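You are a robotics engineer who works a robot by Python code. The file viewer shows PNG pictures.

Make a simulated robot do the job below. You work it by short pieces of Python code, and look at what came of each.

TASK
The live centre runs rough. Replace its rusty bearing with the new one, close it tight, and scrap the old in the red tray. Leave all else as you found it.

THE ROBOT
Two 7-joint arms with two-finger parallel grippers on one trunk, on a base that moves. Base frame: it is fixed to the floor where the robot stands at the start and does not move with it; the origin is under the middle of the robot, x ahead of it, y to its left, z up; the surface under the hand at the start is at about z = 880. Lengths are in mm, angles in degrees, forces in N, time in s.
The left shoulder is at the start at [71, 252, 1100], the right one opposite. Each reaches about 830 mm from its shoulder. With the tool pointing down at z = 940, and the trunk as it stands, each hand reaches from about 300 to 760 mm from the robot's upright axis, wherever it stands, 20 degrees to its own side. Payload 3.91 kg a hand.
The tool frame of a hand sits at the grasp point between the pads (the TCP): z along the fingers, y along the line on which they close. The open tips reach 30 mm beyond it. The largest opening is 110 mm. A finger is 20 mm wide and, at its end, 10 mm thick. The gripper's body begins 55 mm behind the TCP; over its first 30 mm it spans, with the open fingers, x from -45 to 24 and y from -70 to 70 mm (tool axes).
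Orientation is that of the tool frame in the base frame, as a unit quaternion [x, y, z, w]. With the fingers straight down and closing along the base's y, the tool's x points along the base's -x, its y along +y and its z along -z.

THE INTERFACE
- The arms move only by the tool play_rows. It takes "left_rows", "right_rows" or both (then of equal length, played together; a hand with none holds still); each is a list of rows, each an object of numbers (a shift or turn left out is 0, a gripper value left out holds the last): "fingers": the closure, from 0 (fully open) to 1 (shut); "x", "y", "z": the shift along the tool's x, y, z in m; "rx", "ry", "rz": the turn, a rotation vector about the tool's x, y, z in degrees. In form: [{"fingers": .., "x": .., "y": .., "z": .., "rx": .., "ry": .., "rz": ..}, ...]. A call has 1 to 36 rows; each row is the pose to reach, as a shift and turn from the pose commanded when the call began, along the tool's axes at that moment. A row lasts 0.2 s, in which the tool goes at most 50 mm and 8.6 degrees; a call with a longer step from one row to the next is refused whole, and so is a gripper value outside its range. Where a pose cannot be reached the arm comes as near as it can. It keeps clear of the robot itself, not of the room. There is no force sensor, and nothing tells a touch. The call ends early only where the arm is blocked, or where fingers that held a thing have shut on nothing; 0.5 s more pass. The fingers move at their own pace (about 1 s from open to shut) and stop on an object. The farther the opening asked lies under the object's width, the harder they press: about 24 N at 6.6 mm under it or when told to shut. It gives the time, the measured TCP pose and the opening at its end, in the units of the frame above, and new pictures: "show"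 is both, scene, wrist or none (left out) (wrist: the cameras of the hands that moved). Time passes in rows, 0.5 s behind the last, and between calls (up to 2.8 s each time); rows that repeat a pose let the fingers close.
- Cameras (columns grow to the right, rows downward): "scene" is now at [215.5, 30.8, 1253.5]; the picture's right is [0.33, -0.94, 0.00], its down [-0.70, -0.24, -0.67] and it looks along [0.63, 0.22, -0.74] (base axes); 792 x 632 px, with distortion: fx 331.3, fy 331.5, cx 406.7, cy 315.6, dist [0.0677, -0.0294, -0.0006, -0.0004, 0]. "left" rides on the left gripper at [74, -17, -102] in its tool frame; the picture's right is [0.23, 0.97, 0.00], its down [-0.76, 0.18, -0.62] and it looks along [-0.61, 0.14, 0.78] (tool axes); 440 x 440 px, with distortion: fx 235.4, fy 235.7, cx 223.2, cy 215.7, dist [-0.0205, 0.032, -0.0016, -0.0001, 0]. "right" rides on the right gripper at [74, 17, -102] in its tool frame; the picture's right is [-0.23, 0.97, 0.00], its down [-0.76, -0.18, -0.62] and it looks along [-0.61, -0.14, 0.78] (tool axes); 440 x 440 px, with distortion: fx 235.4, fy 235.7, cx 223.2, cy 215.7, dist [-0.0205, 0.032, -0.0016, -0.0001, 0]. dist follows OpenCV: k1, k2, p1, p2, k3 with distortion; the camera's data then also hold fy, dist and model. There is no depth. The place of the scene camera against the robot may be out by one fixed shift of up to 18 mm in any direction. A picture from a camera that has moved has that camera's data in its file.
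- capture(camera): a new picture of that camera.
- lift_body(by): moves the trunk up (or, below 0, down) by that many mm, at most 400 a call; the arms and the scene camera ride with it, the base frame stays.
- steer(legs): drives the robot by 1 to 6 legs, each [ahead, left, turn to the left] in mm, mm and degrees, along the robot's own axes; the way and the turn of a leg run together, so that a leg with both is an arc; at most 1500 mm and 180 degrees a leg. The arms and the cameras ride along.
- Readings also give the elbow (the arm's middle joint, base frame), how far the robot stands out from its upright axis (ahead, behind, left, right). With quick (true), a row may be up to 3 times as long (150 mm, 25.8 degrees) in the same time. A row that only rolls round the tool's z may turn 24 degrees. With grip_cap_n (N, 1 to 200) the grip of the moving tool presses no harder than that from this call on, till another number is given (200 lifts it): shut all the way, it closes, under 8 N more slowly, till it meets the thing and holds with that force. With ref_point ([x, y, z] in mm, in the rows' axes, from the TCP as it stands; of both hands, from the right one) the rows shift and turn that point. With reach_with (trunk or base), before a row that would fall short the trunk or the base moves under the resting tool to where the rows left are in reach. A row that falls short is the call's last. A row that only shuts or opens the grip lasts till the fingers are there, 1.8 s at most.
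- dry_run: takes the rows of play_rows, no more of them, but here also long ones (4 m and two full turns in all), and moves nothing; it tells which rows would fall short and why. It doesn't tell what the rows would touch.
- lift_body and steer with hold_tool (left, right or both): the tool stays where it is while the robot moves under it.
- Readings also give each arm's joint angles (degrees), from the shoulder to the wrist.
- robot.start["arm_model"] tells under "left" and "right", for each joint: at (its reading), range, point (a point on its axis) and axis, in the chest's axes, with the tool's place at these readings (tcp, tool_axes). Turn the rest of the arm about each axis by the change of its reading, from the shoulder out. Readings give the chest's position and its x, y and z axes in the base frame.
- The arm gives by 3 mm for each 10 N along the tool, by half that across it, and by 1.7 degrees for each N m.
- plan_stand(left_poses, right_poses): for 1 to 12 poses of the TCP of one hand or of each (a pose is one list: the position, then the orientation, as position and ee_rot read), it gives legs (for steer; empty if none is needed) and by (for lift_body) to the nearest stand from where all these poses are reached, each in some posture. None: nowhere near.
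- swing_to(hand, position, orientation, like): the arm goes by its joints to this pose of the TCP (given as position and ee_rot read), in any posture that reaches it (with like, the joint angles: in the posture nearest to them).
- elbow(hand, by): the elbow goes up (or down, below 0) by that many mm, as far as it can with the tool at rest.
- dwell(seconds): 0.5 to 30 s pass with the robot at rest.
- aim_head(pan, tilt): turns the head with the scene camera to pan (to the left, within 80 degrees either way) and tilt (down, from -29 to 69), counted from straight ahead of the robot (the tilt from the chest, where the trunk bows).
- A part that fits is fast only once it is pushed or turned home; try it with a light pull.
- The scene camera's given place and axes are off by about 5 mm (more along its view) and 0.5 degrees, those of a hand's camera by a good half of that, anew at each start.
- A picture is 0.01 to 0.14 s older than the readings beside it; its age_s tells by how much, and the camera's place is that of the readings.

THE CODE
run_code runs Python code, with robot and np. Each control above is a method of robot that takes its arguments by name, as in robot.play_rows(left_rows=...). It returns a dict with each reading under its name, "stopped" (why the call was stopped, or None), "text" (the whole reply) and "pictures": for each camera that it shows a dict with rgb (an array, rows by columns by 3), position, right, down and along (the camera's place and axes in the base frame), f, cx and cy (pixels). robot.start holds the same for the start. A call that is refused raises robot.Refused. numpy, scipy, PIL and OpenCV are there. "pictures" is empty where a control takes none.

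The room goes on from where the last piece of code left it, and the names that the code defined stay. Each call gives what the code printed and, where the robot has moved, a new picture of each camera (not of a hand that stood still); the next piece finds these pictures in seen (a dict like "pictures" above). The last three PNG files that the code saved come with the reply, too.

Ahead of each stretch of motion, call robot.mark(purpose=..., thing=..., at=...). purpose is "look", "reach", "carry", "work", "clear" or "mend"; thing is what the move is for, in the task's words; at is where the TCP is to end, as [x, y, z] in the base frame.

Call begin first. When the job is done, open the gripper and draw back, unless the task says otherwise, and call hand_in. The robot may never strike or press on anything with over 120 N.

Request:
begin()

```text
The code runs in /workdir/runs/start0.
clock: 0.0
left_position: [343.5, 263.7, 1212.2]
left_ee_rot: [0.0, 1.0, 0.0, 0.0]
left_opening: 110.0
left_joint angles: [19.2, 132.6, 49.5, 112.4, -38.0, 98.3, -130.2]
left_elbow: [135.1, 480.1, 1338.1]
right_position: [417.6, -114.7, 1204.8]
right_ee_rot: [0.001, 1.0, 0.0, 0.001]
right_opening: 110.1
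right_joint angles: [147.2, 27.0, -72.4, 95.7, -59.8, 115.2, -100.5]
right_elbow: [341.1, -376.9, 1253.0]
trunk travel left (down, up): [-365.0, 150.0]
robot x, y, heading: [0.5, 2.2, 0.2]
stands out: [462.0, 303.0, 561.0, 450.0]
chest position: [53.9, -1.4, 1110.2]
chest axes: [[0.8682, 0.0, -0.4961], [0.0, 1.0, 0.0], [0.4961, 0.0, 0.8682]]
head pan, tilt: [19.3, 47.9]
at 0 s; pictures: scene, right, left
```

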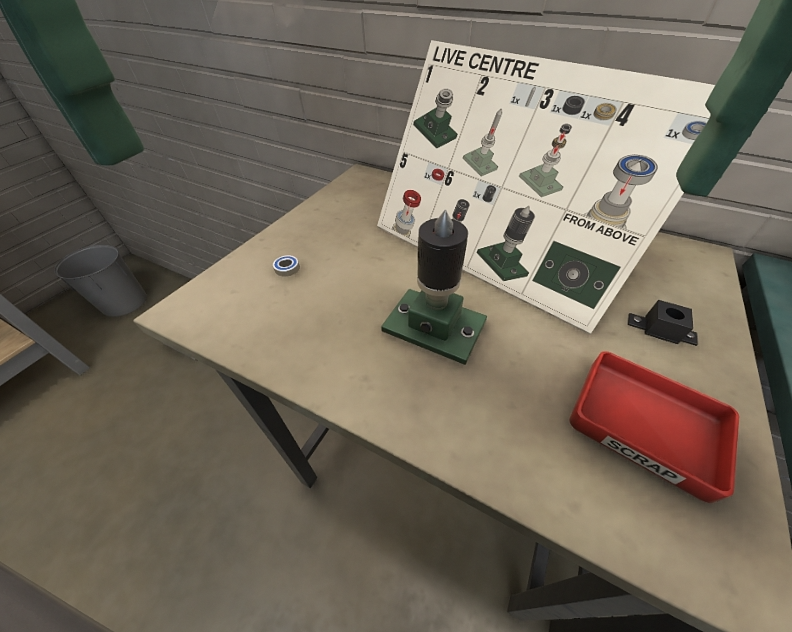

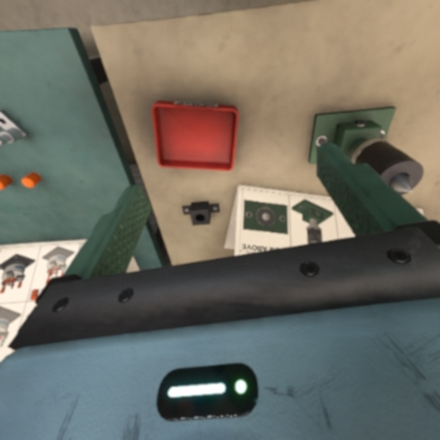

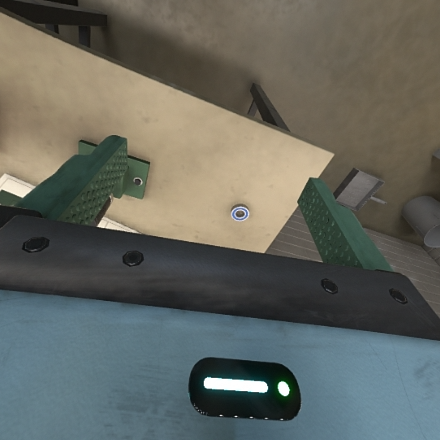

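```python
import cv2, os
from PIL import Image
print(robot.start.keys())
p=robot.start['pictures']
for k,v in p.items():
    print(k,{a:(b if a!='rgb' else b.shape) for a,b in v.items()})
def crop(pic,box,s,name):
    im=Image.fromarray(pic['rgb'] if isinstance(pic,dict) else pic).crop(box)
    im=im.resize((int(im.width*s),int(im.height*s)),Image.LANCZOS); im.save(name)
crop(p['scene'],(370,30,720,340),4,'a.png')
crop(p['scene'],(370,190,510,370),7,'b.png')
print(robot.start['arm_model'])
```

```text
dict_keys(['stopped', 'text', 'clock', 'left_position', 'left_ee_rot', 'left_opening', 'left_joint angles', 'left_elbow', 'right_position', 'right_ee_rot', 'right_opening', 'right_joint angles', 'right_elbow', 'trunk travel left (down, up)', 'robot x, y, heading', 'stands out', 'chest position', 'chest axes', 'head pan, tilt', 'pictures', 'arm_model'])
scene {'position': array([ 215.5,   30.8, 1253.5]), 'right': array([ 0.3297, -0.9441,  0.    ]), 'down': array([-0.7005, -0.2446, -0.6704]), 'along': array([ 0.6329,  0.221 , -0.742 ]), 'f': 331.3, 'cx': 406.7, 'cy': 315.6, 'fy': 331.5, 'dist': array([ 0.0677, -0.0294, -0.0006, -0.0004,  0.    ]), 'model': 'radial', 'age_s': 0.103, 'rgb': (632, 792, 3)}
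right {'position': array([ 341.6, -100.2, 1307.5]), 'right': array([2.263e-01, 9.741e-01, 4.000e-04]), 'down': array([ 0.7621, -0.1773,  0.6228]), 'along': array([ 0.6066, -0.1407, -0.7824]), 'f': 235.4, 'cx': 223.2, 'cy': 215.7, 'fy': 235.7, 'dist': array([-0.0205,  0.032 , -0.0016, -0.0001,  0.    ]), 'model': 'radial', 'age_s': 0.088, 'rgb': (440, 440, 3)}
left {'position': array([ 269.4,  245.6, 1316.5]), 'right': array([-0.2276,  0.9737,  0.001 ]), 'down': array([0.7616, 0.1774, 0.6232]), 'along': array([ 0.6066,  0.1427, -0.782 ]), 'f': 235.4, 'cx': 223.2, 'cy': 215.7, 'fy': 235.7, 'dist': array([-0.0205,  0.032 , -0.0016, -0.0001,  0.    ]), 'model': 'radial', 'age_s': 0.087, 'rgb': (440, 440, 3)}
{'left': {'at': [19.16, 132.63, 49.49, 112.36, -38.02, 98.33, -130.16], 'range': [[-66.0, 170.0], [-23.0, 147.0], [-147.0, 147.0], [2.0, 144.0], [-164.0, 164.0], [-115.0, 115.0], [-172.0, 172.0]], 'point': [[20.0, 182.0, 0.0], [20.0, 252.0, 0.0], [-2.2, 325.5, 63.9], [-41.1, 481.4, 235.2], [5.1, 421.6, 304.9], [105.8, 263.6, 397.3], [133.1, 263.6, 349.5]], 'axis': [[0.0, -1.0, 0.0], [0.9446, 0.0, 0.3282], [0.2223, -0.7357, -0.6398], [0.875, 0.4399, -0.2019], [-0.4822, 0.7561, -0.4424], [0.6635, 0.645, 0.3791], [-0.4962, 0.0, 0.8682]], 'slides': [False, False, False, False, False, False, False], 'tcp': [200.1, 263.6, 232.3], 'tool_axes': [[-0.8682, -0.0001, -0.4962], [-0.0001, 1.0, -0.0001], [0.4962, 0.0, -0.8682]]}, 'right': {'at': [147.17, 27.04, -72.36, 95.68, -59.81, 115.16, -100.48], 'range': [[-66.0, 170.0], [-23.0, 147.0], [-147.0, 147.0], [2.0, 144.0], [-164.0, 164.0], [-115.0, 115.0], [-172.0, 172.0]], 'point': [[20.0, -182.0, 0.0], [20.0, -252.0, 0.0], [68.2, -297.4, 74.7], [180.1, -377.8, 264.9], [187.9, -301.4, 333.2], [173.8, -115.6, 427.6], [201.1, -115.6, 379.8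]], 'axis': [[0.0, -1.0, 0.0], [0.8402, 0.0, -0.5422], [0.4829, -0.4546, 0.7484], [-0.8754, -0.2699, 0.401], [-0.0674, 0.8896, 0.4517], [-0.8539, 0.1827, -0.4873], [0.4957, 0.0006, -0.8685]], 'slides': [False, False, False, False, False, False, False], 'tcp': [268.0, -115.5, 262.6], 'tool_axes': [[-0.8685, 0.0008, -0.4957], [0.0004, 1.0, 0.0009], [0.4957, 0.0006, -0.8685]]}}
at 0 s; pictures: a.png, b.png
```

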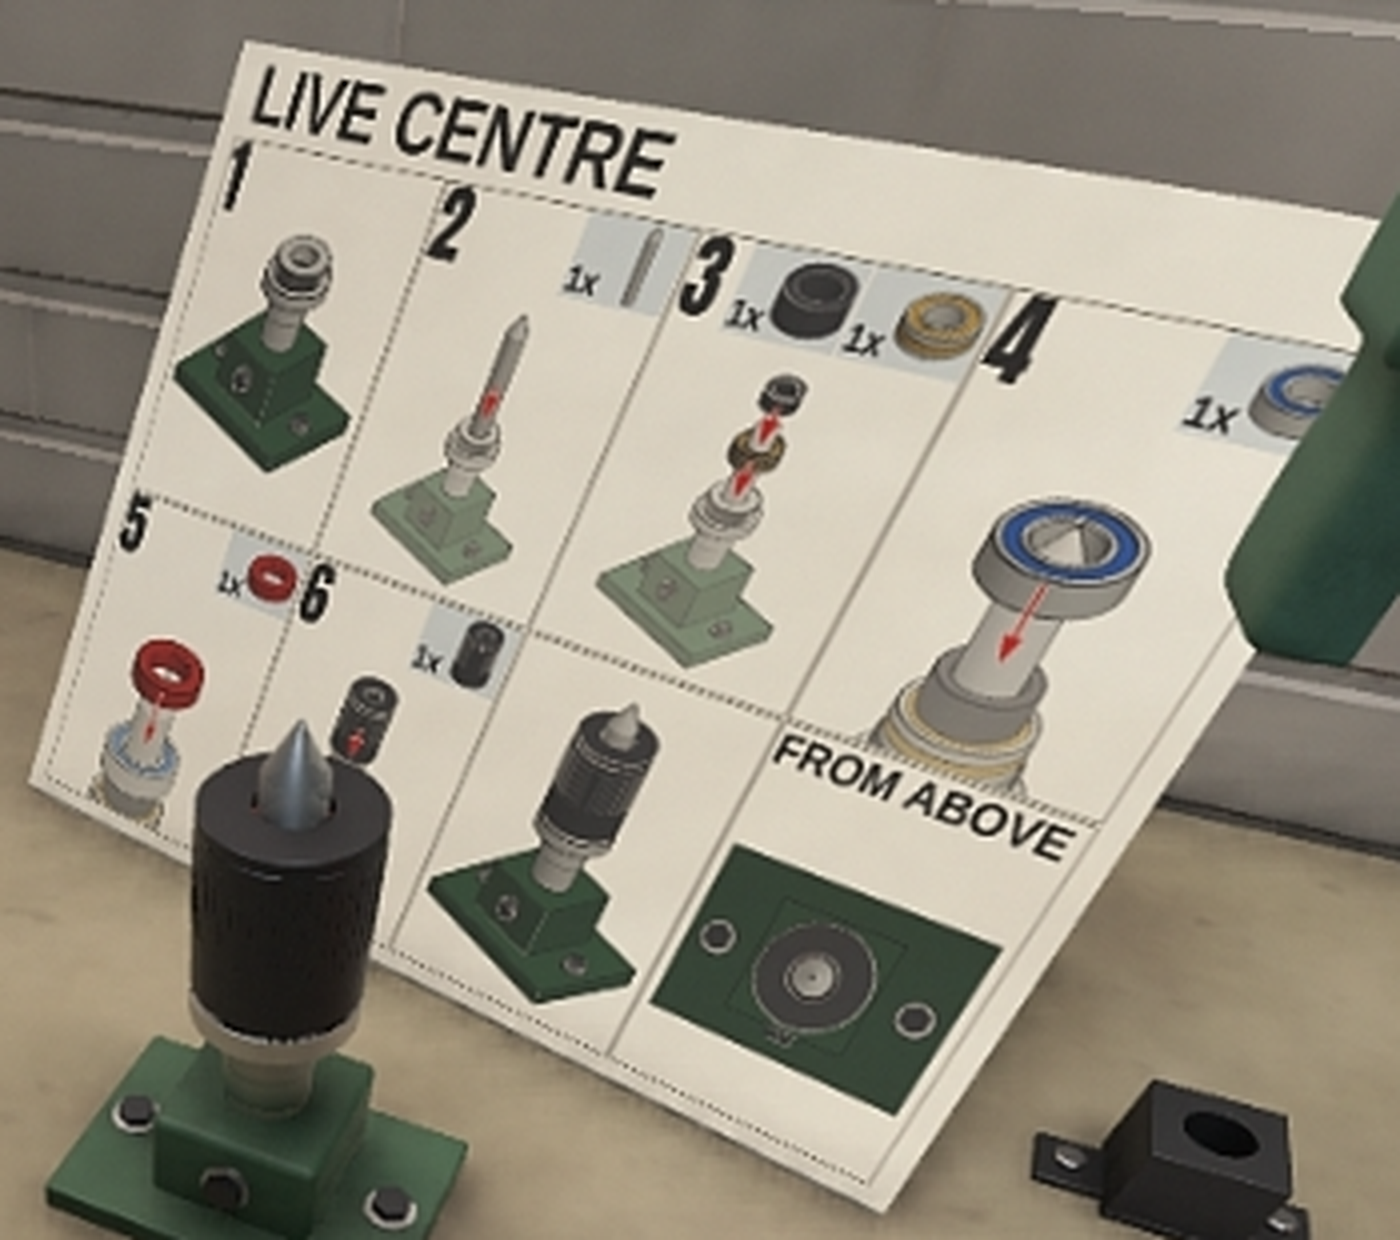

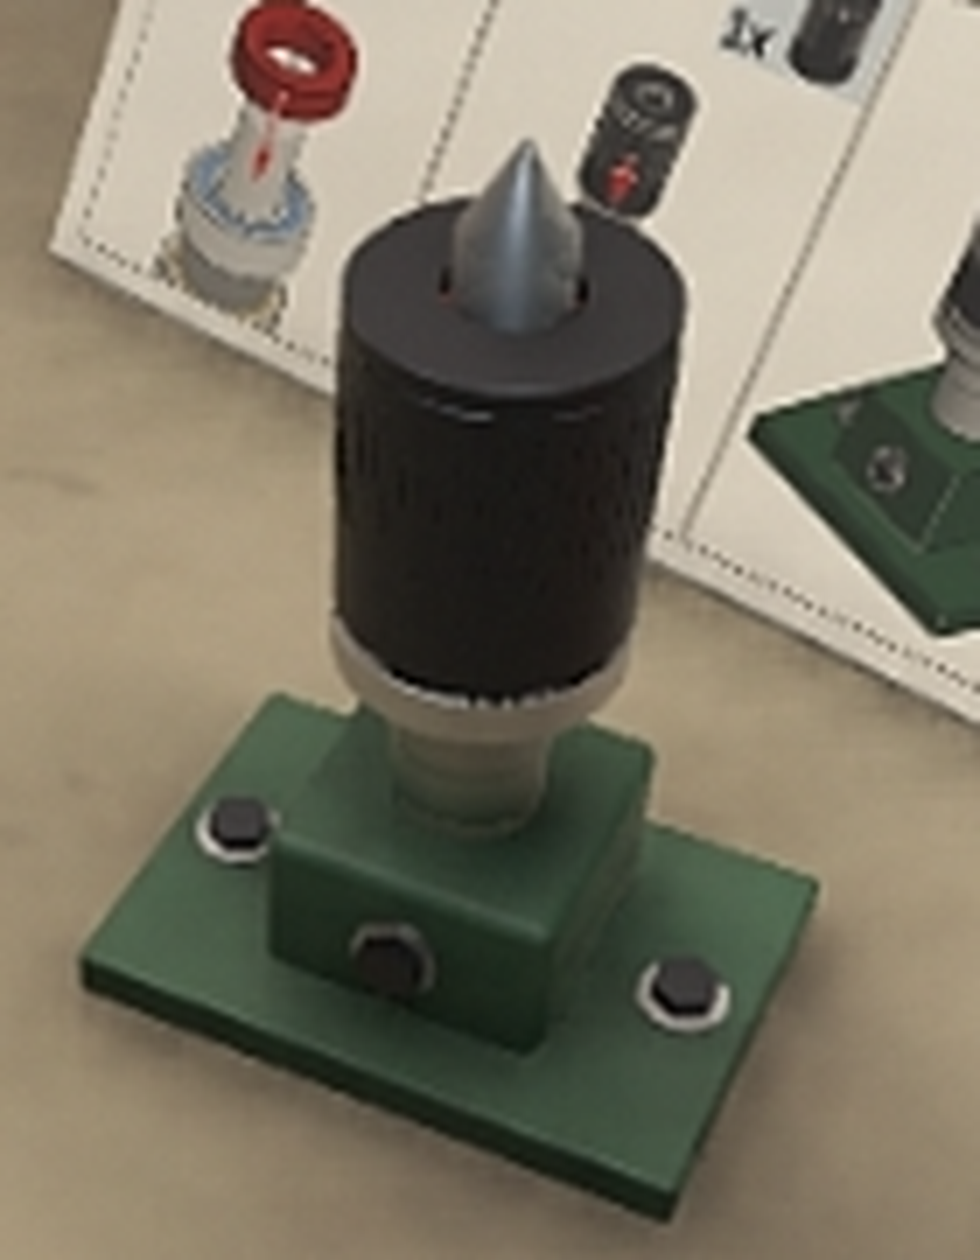

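```python
from scipy.spatial.transform import Rotation as Rot
from scipy.optimize import least_squares
def K(c): return np.array([[c['f'],0,c['cx']],[0,c['fy'],c['cy']],[0,0,1.]])
def RM(c):
    M=np.array([c['right'],c['down'],c['along']],float).T
    u,s,vt=np.linalg.svd(M); return u@vt
def ray(c,u,v):
    n=cv2.undistortPointsIter(np.array([[[u,v]]],float),K(c),np.array(c['dist']),None,None,(3,50,1e-9))[0,0]
    d=RM(c)@np.array([n[0],n[1],1]); return np.array(c['position'],float),d/np.linalg.norm(d)
def onz(c,u,v,z):
    o,d=ray(c,u,v); return o+d*(z-o[2])/d[2]
def proj(c,P):
    P=np.atleast_2d(np.array(P,float)); q=(P-c['position'])@RM(c)
    r,_=cv2.projectPoints(q,np.zeros(3),np.zeros(3),K(c),np.array(c['dist'])); return r[:,0]
def tri(obs):
    A=np.zeros((3,3));b=np.zeros(3)
    for c,u,v in obs:
        o,d=ray(c,u,v);M=np.eye(3)-np.outer(d,d);A+=M;b+=M@o
    P=np.linalg.solve(A,b)
    return P,[np.round(proj(c,P)[0]-[u,v],1) for c,u,v in obs]
def cap(cam,n=4):
    ps=[robot.capture(camera=cam)['pictures'][cam] for i in range(n)]
    c=dict(ps[-1]); c['rgb']=np.mean([q['rgb'] for q in ps],0).round().astype(np.uint8); return c
np.set_printoptions(suppress=True,precision=2,linewidth=160)
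S0=cap('scene');L0=cap('left');R0=cap('right')
def grid(pic,box,s,name,step=10,gain=1.0,pts=None):
    from PIL import ImageDraw
    a=pic['rgb'] if isinstance(pic,dict) else pic
    if gain!=1: a=(255*(a/255.)**(1/gain)).astype(np.uint8)
    im=Image.fromarray(a).crop(box); im=im.resize((int(im.width*s),int(im.height*s)),Image.BICUBIC)
    d=ImageDraw.Draw(im)
    for x in range(-(-box[0]//step)*step,box[2],step):
        X=(x-box[0]+.5)*s; d.line([X,0,X,8],fill='yellow'); d.text((X+2,8),str(x),fill='yellow')
        for y in range(-(-box[1]//step)*step,box[3],step):
            Y=(y-box[1]+.5)*s; d.point([X,Y],fill='cyan'); d.point([X+1,Y],fill='cyan'); d.point([X,Y+1],fill='cyan')
    for y in range(-(-box[1]//step)*step,box[3],step):
        Y=(y-box[1]+.5)*s; d.line([0,Y,8,Y],fill='yellow'); d.text((10,Y-4),str(y),fill='yellow')
    if pts is not None:
        for u,v in pts:
            X=(u-box[0]+.5)*s;Y=(v-box[1]+.5)*s; d.ellipse([X-1,Y-1,X+1,Y+1],fill='magenta')
    im.save(name)
# rectify the sheet
src=np.float32([[431,40],[735,89],[592,333],[377,225]])
H=cv2.getPerspectiveTransform(src,np.float32([[0,0],[1500,0],[1500,1060],[0,1060]]))
Image.fromarray(cv2.warpPerspective(S0['rgb'],H,(1500,1060),flags=cv2.INTER_CUBIC)).save('a.png')
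grid(R0,(290,90,440,260),7,'b.png')
grid(L0,(60,110,290,250),6,'c.png')
```

```text
at 0 s; pictures: a.png, b.png, c.png
```

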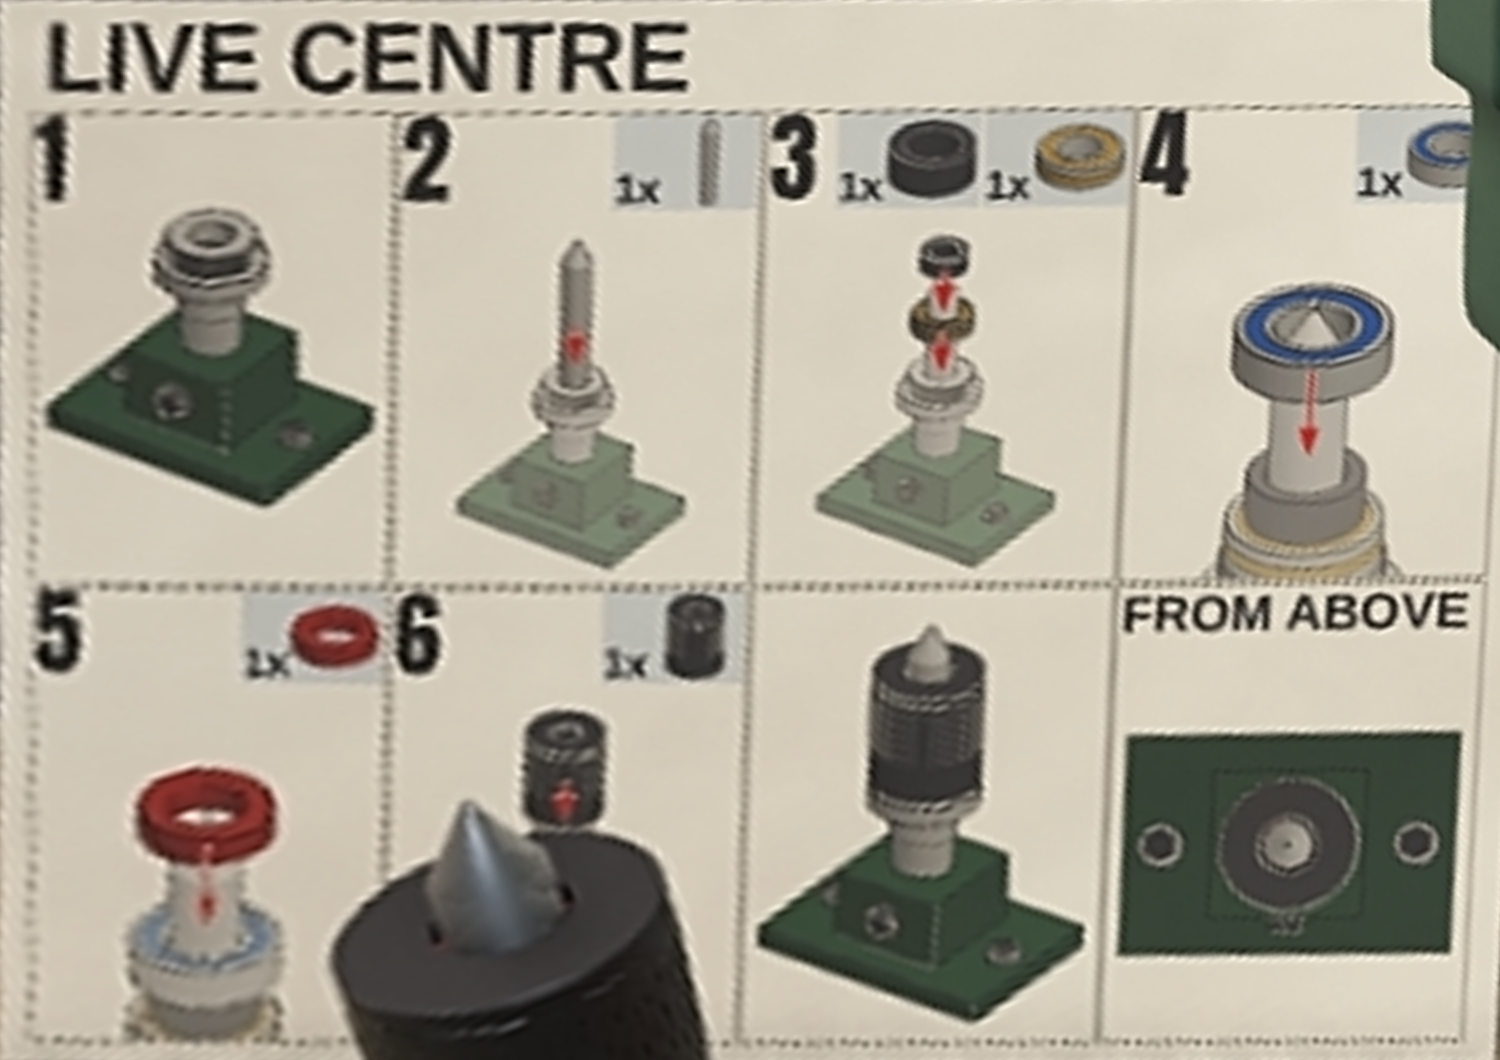

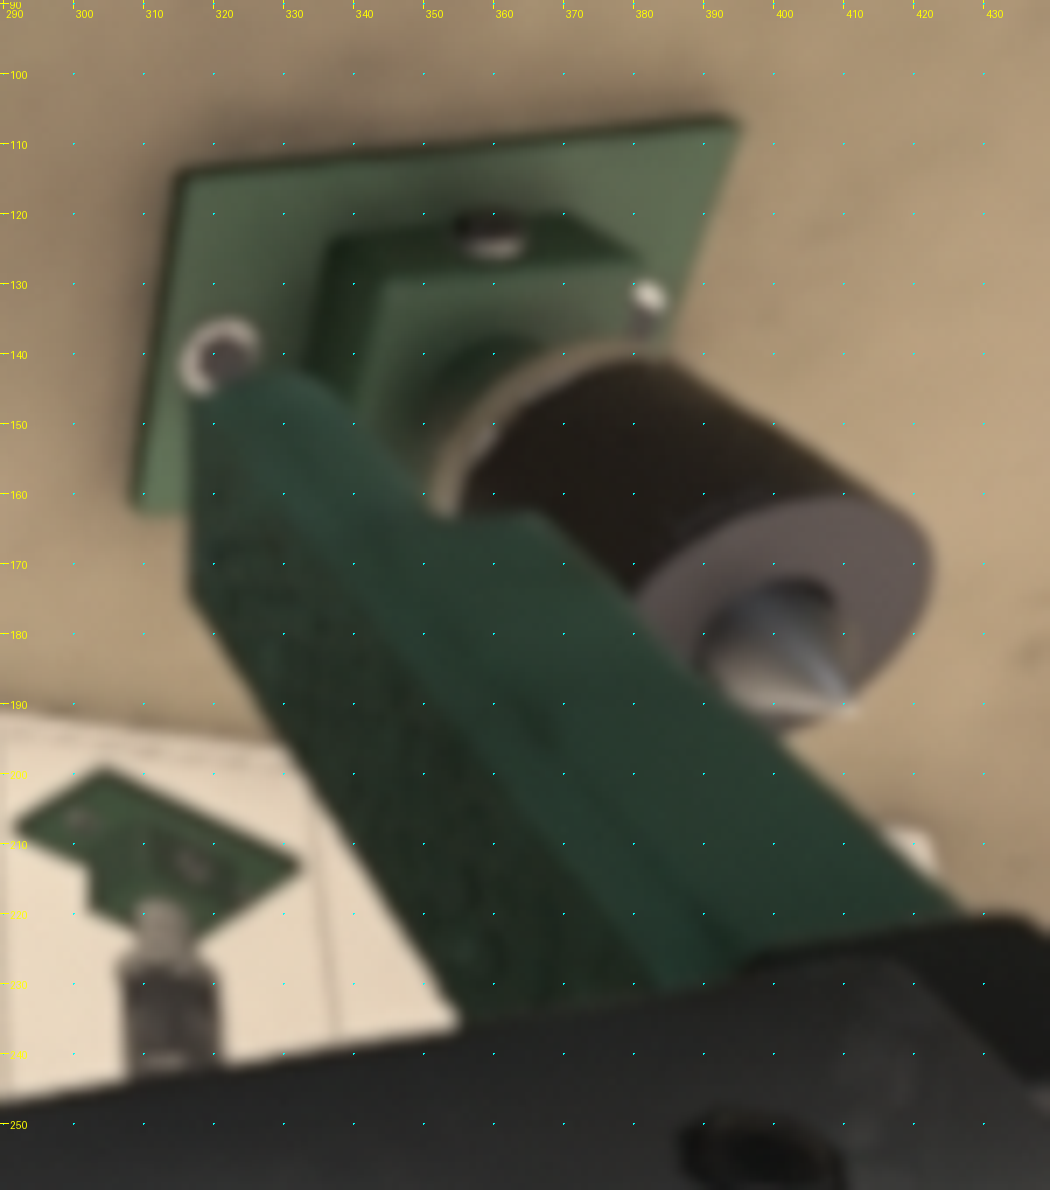

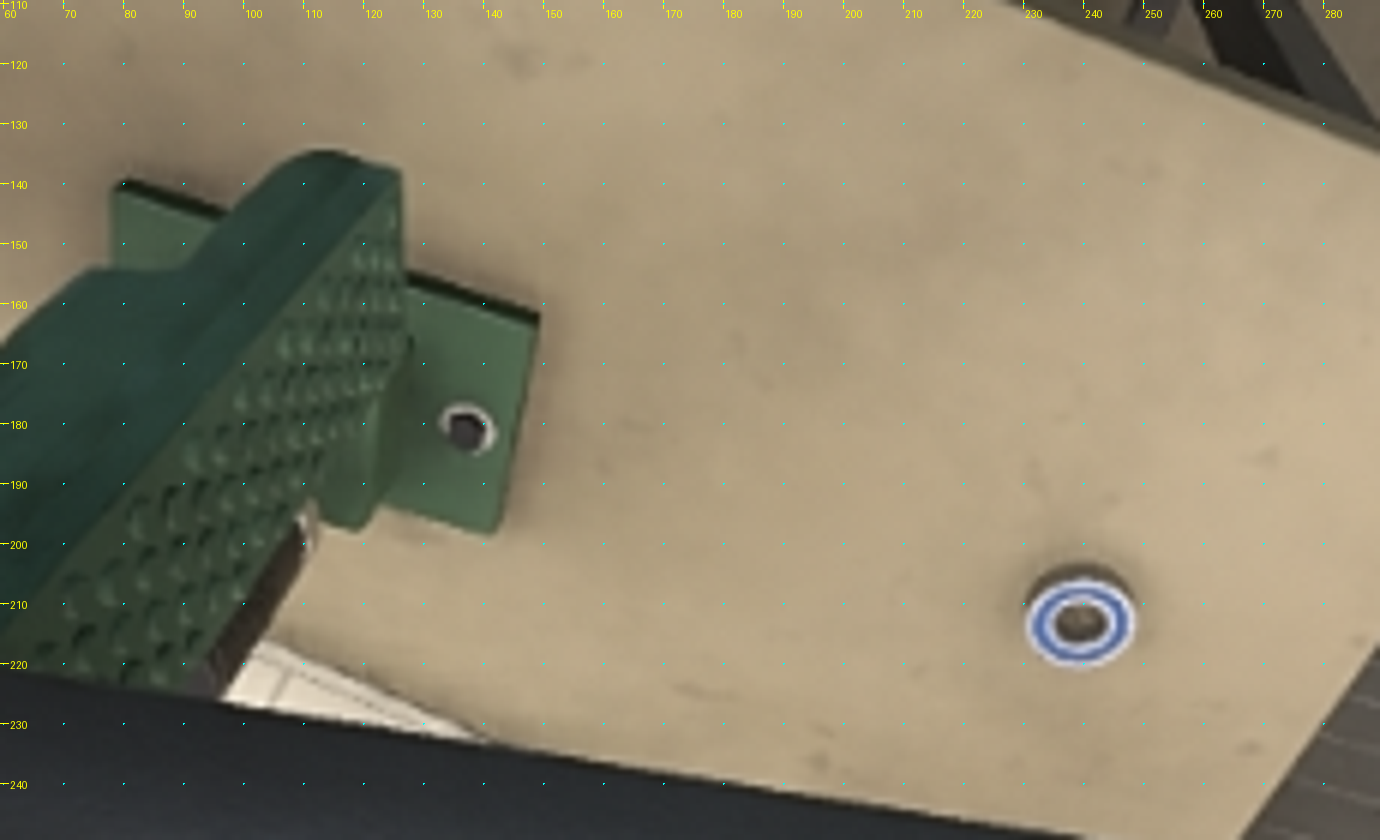

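```python
grid(S0,(370,195,500,370),8,'a.png',gain=1.3)
grid(S0,(255,240,320,290),14,'b.png')
grid(R0,(130,80,300,250),7,'c.png')
```

```text
at 0 s; pictures: a.png, b.png, c.png
```

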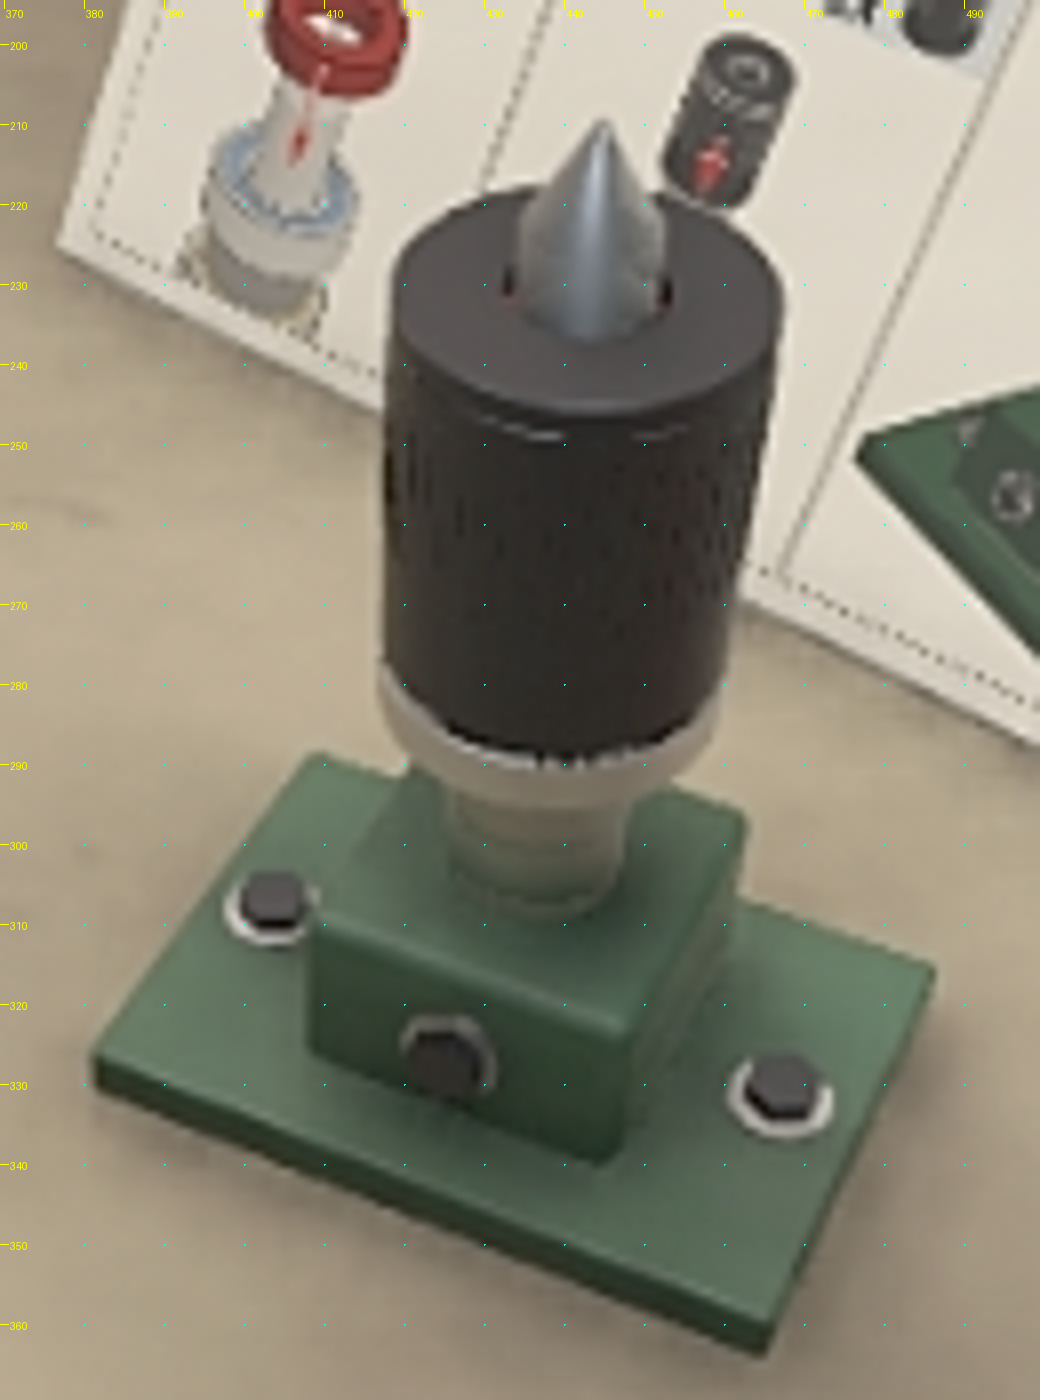

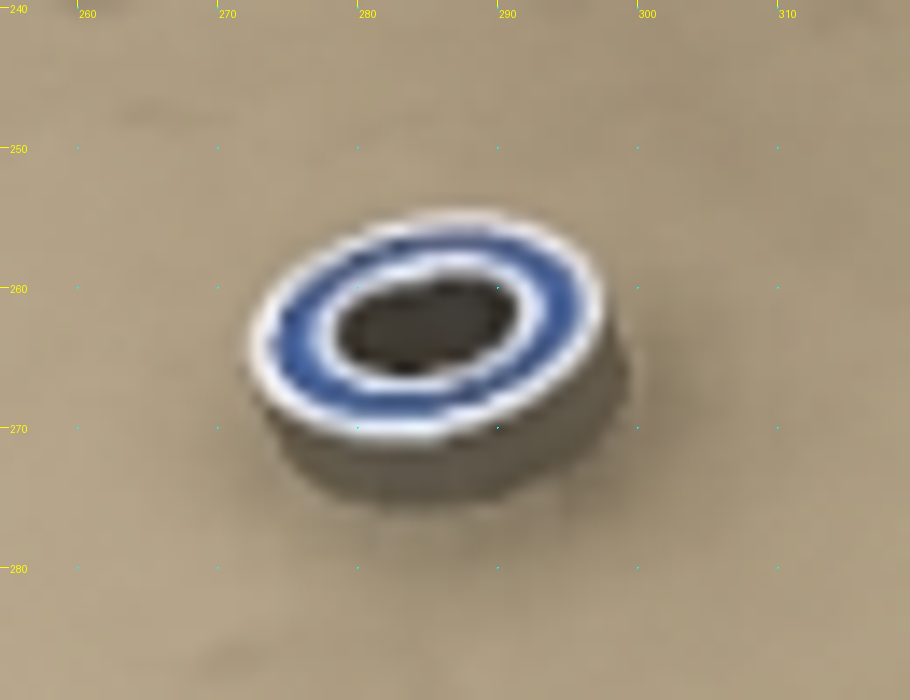

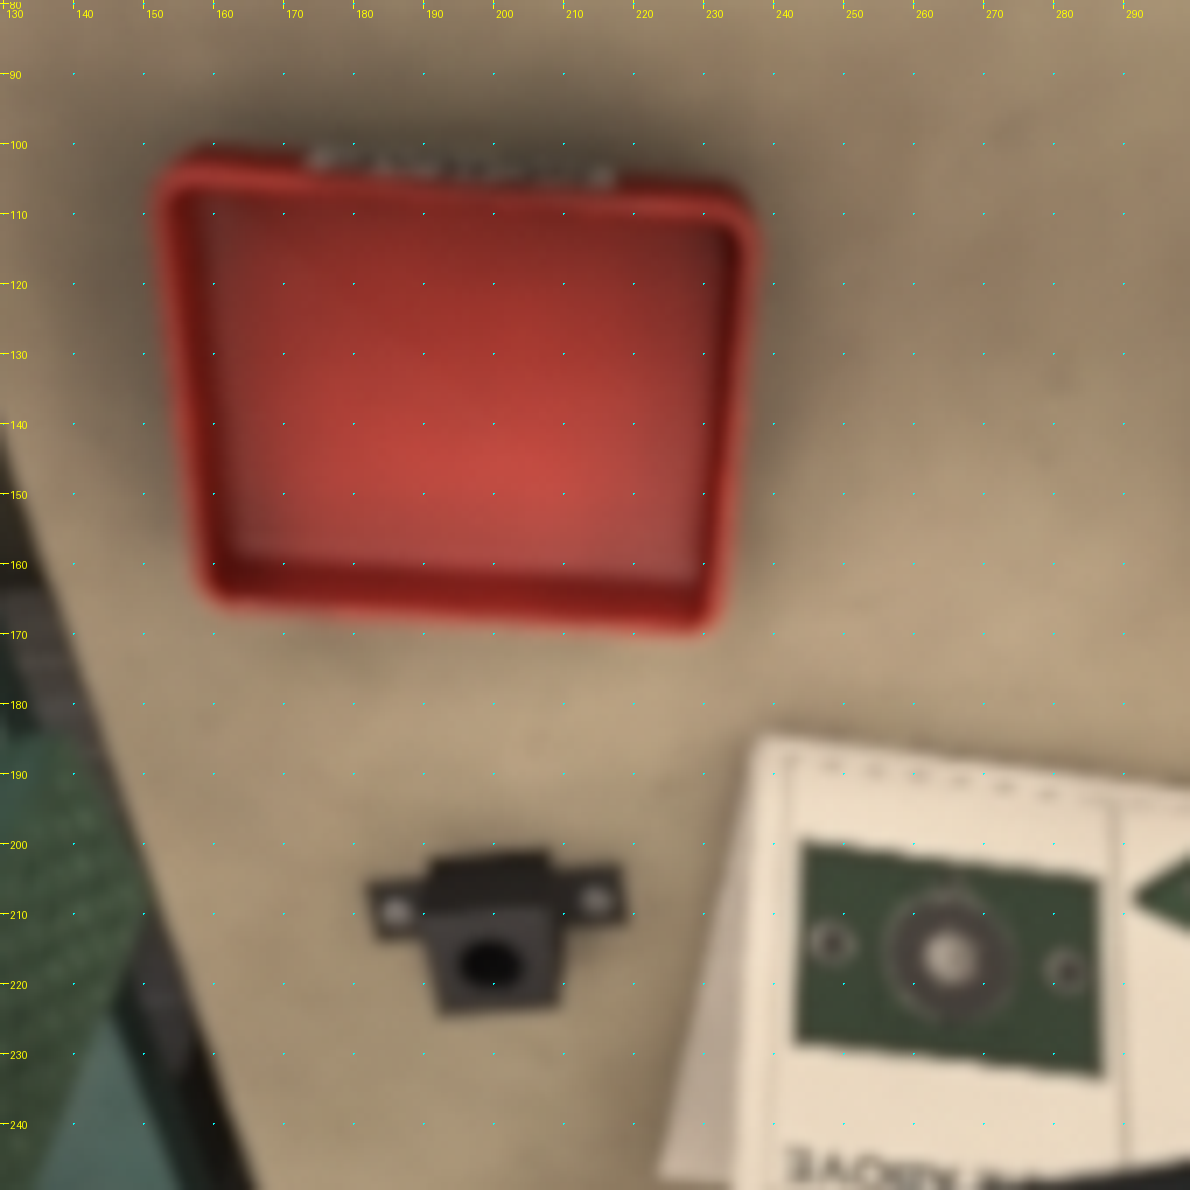

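```python
obs={
'plateFL':[(S0,381,326),(L0,149.3,163.5),(R0,395,107.8)],
'plateFR':[(S0,465.3,359.7),(L0,78.5,140.7),(R0,316.5,114.8)],
'plateBL':[(S0,408.8,288.5),(L0,142,198.3)],
'plateBR':[(S0,486.3,315.3),(R0,310,163)],
'boltL':[(S0,403.7,306),(L0,136.7,181.5)],
'boltR':[(S0,467.5,329.3),(R0,322,141)],
'tip':[(S0,444.8,209),(R0,411.5,191.3)],
'bear':[(S0,285,262.7),(L0,239.5,213.2)],
'sheetBR':[(S0,591.5,332.8),(R0,237.5,184.5)],
'hole':[(S0,675,313),(R0,199.7,217.3)],
'tabFL':[(S0,134.5,320.5),(L0,334,153)],
}
for k,o in obs.items():
    print(k,*tri(o))
    if len(o)==3: print('    LR',*tri(o[1:]))
for u,v in [(604,352),(740,406),(730,500),(571,420)]: print(onz(S0,u,v,900))
for u,v in [(153,103),(238,109),(231,170),(159,166)]: print(onz(R0,u,v,900))
```

```text
plateFL [502.3  157.88 890.7 ] [array([ 8.1, -2.6]), array([ 3.2, -0.6]), array([ 3.8, -4.2])]
    LR [505.83 152.14 891.94] [array([0. , 0.7]), array([-0.2, -0.8])]
plateFR [483.9   31.14 892.55] [array([ 8.3, -3.2]), array([ 4., -1.]), array([ 2.5, -3.1])]
    LR [486.09  25.88 896.47] [array([0. , 0.3]), array([-0.1, -0.3])]
plateBL [569.49 147.35 910.96] [array([ 2.3, -3.7]), array([ 1.6, -2.8])]
plateBR [597.34  27.6  855.25] [array([0.3, 0.5]), array([0.4, 0.2])]
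boltL [524.51 139.2  920.26] [array([ 2.7, -4.3]), array([ 1.8, -3.3])]
boltR [551.83  49.   862.23] [array([0.5, 0.9]), array([0.7, 0.4])]
tip [ 561.39  103.77 1047.5 ] [array([0.7, 1.5]), array([1.5, 0.7])]
bear [556.71 352.57 915.58] [array([ 2.6, -3.9]), array([ 1.6, -3.1])]
sheetBR [ 616.   -129.76  852.55] [array([0.6, 0.7]), array([0.5, 0.3])]
hole [ 661.7  -228.94  886.03] [array([0.6, 0.6]), array([0.4, 0.3])]
tabFL [394.68 493.83 894.18] [array([ 4.4, -3.5]), array([ 2.3, -3.3])]
[ 541.04 -124.14  900.  ]
[ 511.12 -261.44  900.  ]
[ 397.44 -225.43  900.  ]
[430.24 -86.29 900.  ]
[ 407.39 -230.99  900.  ]
[447.13 -99.82 900.  ]
[ 552.05 -133.59  900.  ]
[ 512.87 -264.84  900.  ]
at 0 s; pictures: none, as the robot has not moved
```

```python
grid(S0,(560,280,760,510),6,'a.png')
grid(S0,(120,300,170,340),14,'b.png')
grid(L0,(310,135,350,175),14,'c.png')
```

```text
at 0 s; pictures: a.png, b.png, c.png
```

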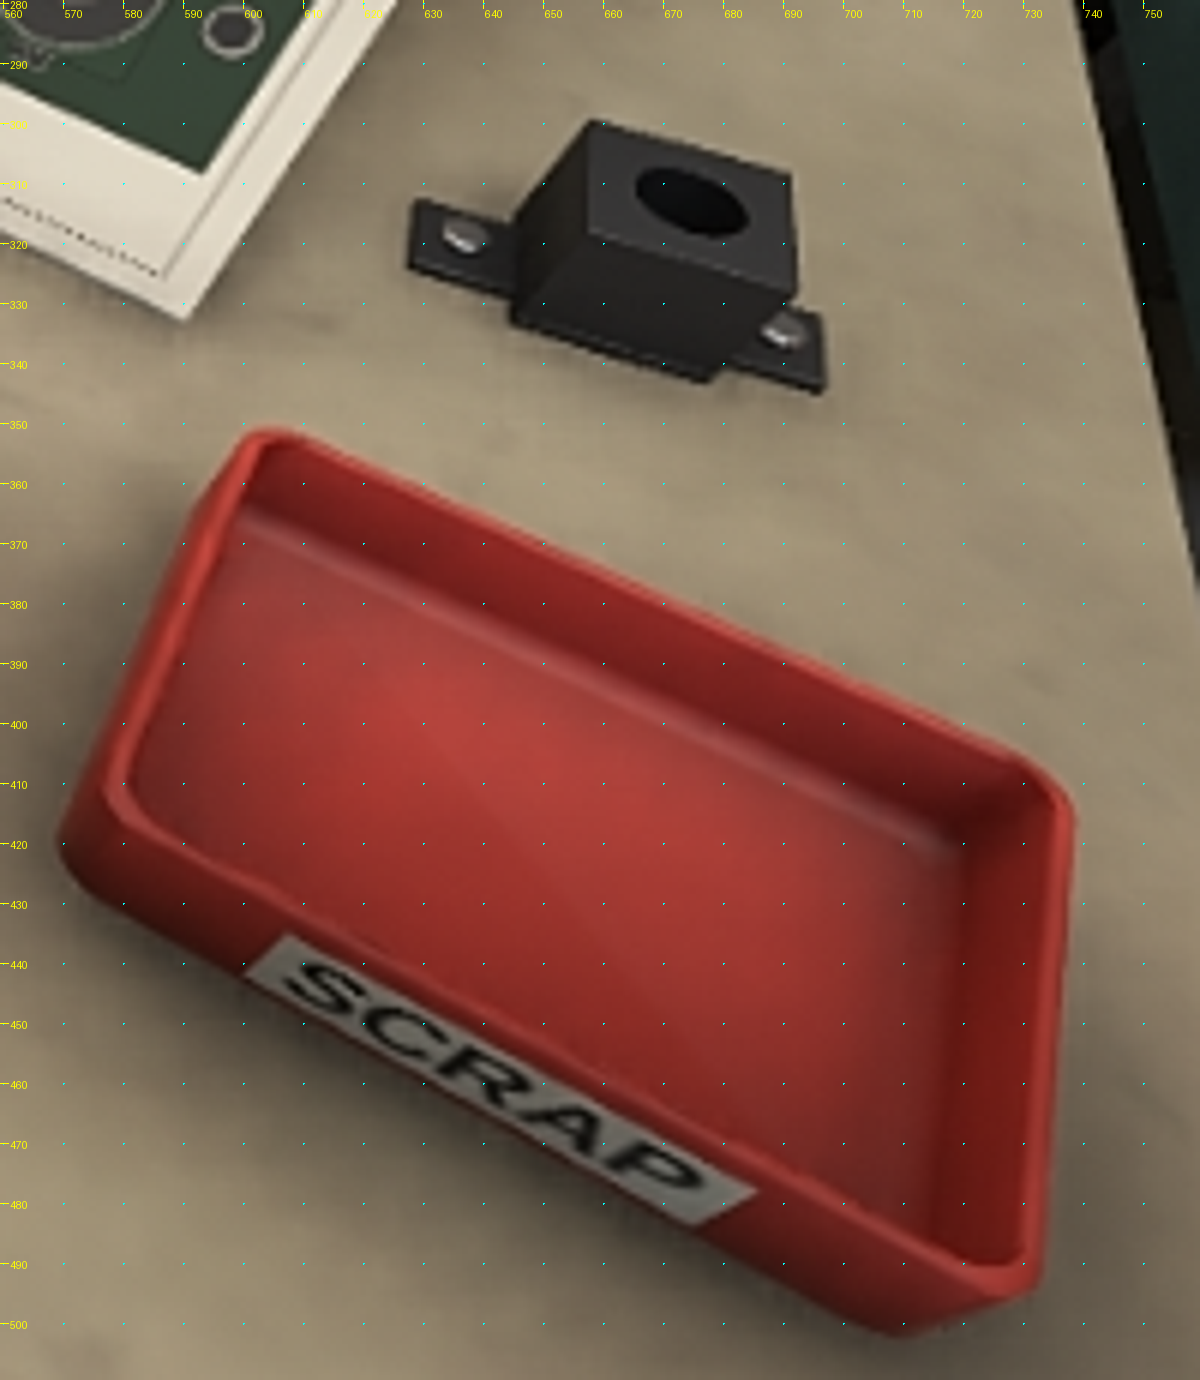

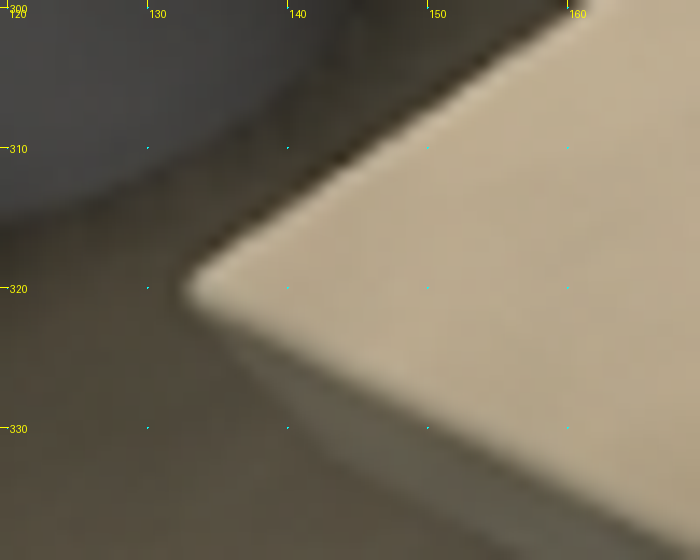

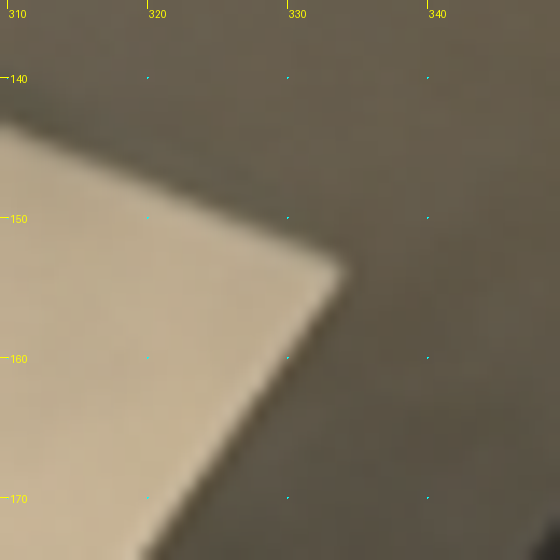

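```python
S0['name']='scene';L0['name']='left';R0['name']='right'
def cap(cam,n=4):
    ps=[robot.capture(camera=cam)['pictures'][cam] for i in range(n)]
    c=dict(ps[-1]); c['rgb']=np.mean([q['rgb'] for q in ps],0).round().astype(np.uint8); c['name']=cam; return c
CORR={k:np.zeros(6) for k in ['scene','left','right']}
def cc(c,corr=None):
    x=(corr or CORR)[c['name']]; M=RM(c); d=dict(c)
    d['position']=np.array(c['position'])+M@x[:3]
    M2=M@Rot.from_rotvec(np.radians(x[3:])).as_matrix()
    d['right'],d['down'],d['along']=M2.T; return d
obs['sheetBR']=[(S0,590.3,333),(R0,237.5,184.3)]
obs['hole']=[(S0,674.8,312.9),(R0,199.7,217.3)]
obs['tabFL']=[(S0,132.2,320.3),(L0,334.5,153.5)]
obs['blk1']=[(S0,658,299.3),(R0,209.5,223.7)]
obs['blk2']=[(S0,691.5,308.2),(R0,192,225)]
obs['scr1']=[(S0,636.5,318.5),(R0,214.5,208)]
obs['scr2']=[(S0,690,334.5),(R0,186,209.7)]
names=list(obs)
def res(x):
    corr={k:x[6*i:6*i+6] for i,k in enumerate(['scene','left','right'])}
    P=dict(zip(names,x[18:].reshape(-1,3)));r=[]
    for k in names:
        for c,u,v in obs[k]: r+=list((proj(cc(c,corr),P[k])[0]-[u,v])/0.5)
    r+=list(corr['scene']/[10,10,10,.5,.5,.5])
    for k in ['left','right']: r+=list(corr[k]/[2,2,2.5,.25,.25,.25])
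    zs=[P[k][2] for k in ['plateFL','plateFR','plateBL','plateBR']]
    r+=list((np.array(zs)-np.mean(zs))/0.2); r.append((P['boltL'][2]-P['boltR'][2])/.2)
    r.append((P['tabFL'][2]-P['sheetBR'][2])/1.5)
    ctr=np.mean([P[k] for k in ['plateFL','plateFR','plateBL','plateBR']],0)
    r+=list((ctr-P['tip'])[:2]/0.7)
    return np.array(r)
x0=np.r_[np.zeros(18),np.concatenate([tri(obs[k])[0] for k in names])]
s=least_squares(res,x0);print(s.cost,len(s.fun)-len(x0))
sd=np.sqrt(np.diag(np.linalg.inv(s.jac.T@s.jac)))
print(s.x[:18].reshape(3,6))
CORR={k:s.x[6*i:6*i+6] for i,k in enumerate(['scene','left','right'])}
PT=dict(zip(names,s.x[18:].reshape(-1,3)))
for k,d in zip(names,sd[18:].reshape(-1,3)): print(k,PT[k],d)
```

```text
6.519655812249784 27
[[14.56 -6.97  2.83 -0.06  0.1   0.31]
 [ 0.31 -0.07  1.76 -0.07  0.09  0.05]
 [-0.22 -0.26 -1.97  0.05  0.14 -0.04]]
plateFL [504.29 153.81 894.62] [3.06 2.38 5.29]
plateFR [486.17  28.03 894.67] [2.87 2.05 5.29]
plateBL [590.46 141.7  894.65] [3.9  2.36 5.29]
plateBR [573.08  16.46 894.66] [3.73 2.13 5.29]
boltL [543.52 133.47 904.05] [3.55 2.27 5.31]
boltR [529.88  35.68 904.05] [3.4  2.08 5.31]
tip [ 538.58   84.86 1071.68] [3.28 2.1  3.38]
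bear [578.86 357.19 898.34] [4.6  4.36 6.07]
sheetBR [ 593.44 -127.02  886.79] [4.61 3.06 6.08]
hole [ 634.95 -219.01  918.58] [5.95 4.34 6.49]
tabFL [405.47 499.64 886.54] [3.01 6.19 6.13]
blk1 [ 659.13 -203.69  916.24] [6.4  4.19 6.64]
blk2 [ 652.8  -241.89  917.53] [6.48 4.79 6.76]
scr1 [ 639.51 -187.32  890.23] [5.95 3.95 6.87]
scr2 [ 628.2  -249.67  892.31] [6.02 4.89 7.05]
at 0 s; pictures: none, as the robot has not moved
```

```python
def circ(C,r,n=60):
    a=np.linspace(0,2*np.pi,n,endpoint=False); return np.c_[C[0]+r*np.cos(a),C[1]+r*np.sin(a),np.full(n,C[2])]
def fitcirc(c,pix,x0,free):
    # x=(cx,cy,z,r)
    x0=np.array(x0,float)
    def f(y):
        x=x0.copy();x[free]=y
        return [np.hypot(*(onz(c,u,v,x[2])[:2]-x[:2]))-x[3] for u,v in pix]
    s=least_squares(f,x0[free]);x=x0.copy();x[free]=s.x;return x,np.round(s.fun,2)
S=cc(S0)
def px(box,s,pts): return [(box[0]+X/s-.5,box[1]+Y/s-.5) for X,Y in pts]
b=(370,195)
print('cap top',fitcirc(S,px(b,8,[(390,297),(420,232),(480,197),(700,205),(760,247),(784,305),(740,378),(600,413),(460,382)]),[538.6,84.9,1050,25],[2,3]))
print('cap top',fitcirc(S,px(b,8,[(390,297),(420,232),(480,197),(700,205),(760,247),(784,305),(740,378),(600,413),(460,382)]),[538.6,84.9,1048,25],[0,1,3]))
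print('cap bot',fitcirc(S,px(b,8,[(386,660),(420,712),(480,747),(560,760),(650,745),(705,706),(725,670)]),[538.6,84.9,980,25],[2,3]))
print('flange bot',fitcirc(S,px(b,8,[(382,715),(420,765),(480,797),(560,808),(650,790),(705,750)]),[538.6,84.9,980,25],[2,3]))
print('spindle',fitcirc(S,px(b,8,[(518,245),(665,250)]),[538.6,84.9,1055,10],[3]))
b=(255,240)
print('bear',fitcirc(S,px(b,14,[(246,345),(290,268),(370,224),(460,209),(560,232),(607,300),(560,385),(400,446),(290,420)]),[579,357,898,20],[0,1,3]))
print('bear in',fitcirc(S,px(b,14,[(333,337),(370,290),(460,272),(522,310),(480,360),(410,378)]),[579,357,898,10],[0,1,3]))
print('bear bot',fitcirc(S,px(b,14,[(280,450),(340,498),(430,510),(540,478),(610,425),(630,375)]),[578.9,357.2,888,20],[2,3]))
# sheet
o=onz(S,377,225,886);o2=onz(S,590.3,333,886);print(o,o2)
for (u,v),base in [((431,40),o)]:
    oo,d=ray(S,u,v); e=(o-o2)/np.linalg.norm(o-o2); t=((base-oo)@e)/(d@e); print('top',oo+t*d)
for u,v in [(132,320),(356,165),(731,246),(600,580),(780,560)]: print(onz(S,u,v,886))
```

```text
cap top (array([ 538.6 ,   84.9 , 1045.05,   27.39]), array([-0.42, -0.53, -0.05,  0.57,  0.12, -0.16,  0.35,  0.12, -0.  ]))
cap top (array([ 534.3 ,   83.71, 1048.  ,   27.  ]), array([-0.13, -0.26,  0.13,  0.42, -0.12, -0.43,  0.13,  0.09,  0.16]))
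cap bot (array([538.6 ,  84.9 , 981.78,  26.78]), array([-0.33, -0.19,  0.1 , -0.06,  0.17,  0.03,  0.27]))
flange bot (array([538.6 ,  84.9 , 972.32,  27.45]), array([-0.11,  0.03,  0.17, -0.13, -0.09,  0.12]))
spindle (array([ 538.6 ,   84.9 , 1055.  ,   10.83]), array([-0.06,  0.06]))
bear (array([579.39, 357.69, 898.  ,  21.57]), array([-0.9 , -0.07,  0.6 ,  0.54, -0.28, -0.67, -0.04,  1.06, -0.24]))
bear in (array([579.33, 357.61, 898.  ,  10.44]), array([ 0.35,  0.  , -0.45,  0.53, -0.12, -0.32]))
bear bot (array([578.9 , 357.2 , 887.34,  20.78]), array([-0.06,  0.01,  0.29, -0.28, -0.04,  0.08]))
[751.7  262.65 886.  ] [ 594.55 -127.36  886.  ]
top [ 890.75  206.63 1145.24]
[405.98 500.91 886.  ]
[978.41 411.63 886.  ]
[ 883.38 -360.35  886.  ]
[ 307.52 -127.09  886.  ]
[ 373.07 -279.61  886.  ]
at 0 s; pictures: none, as the robot has not moved
```

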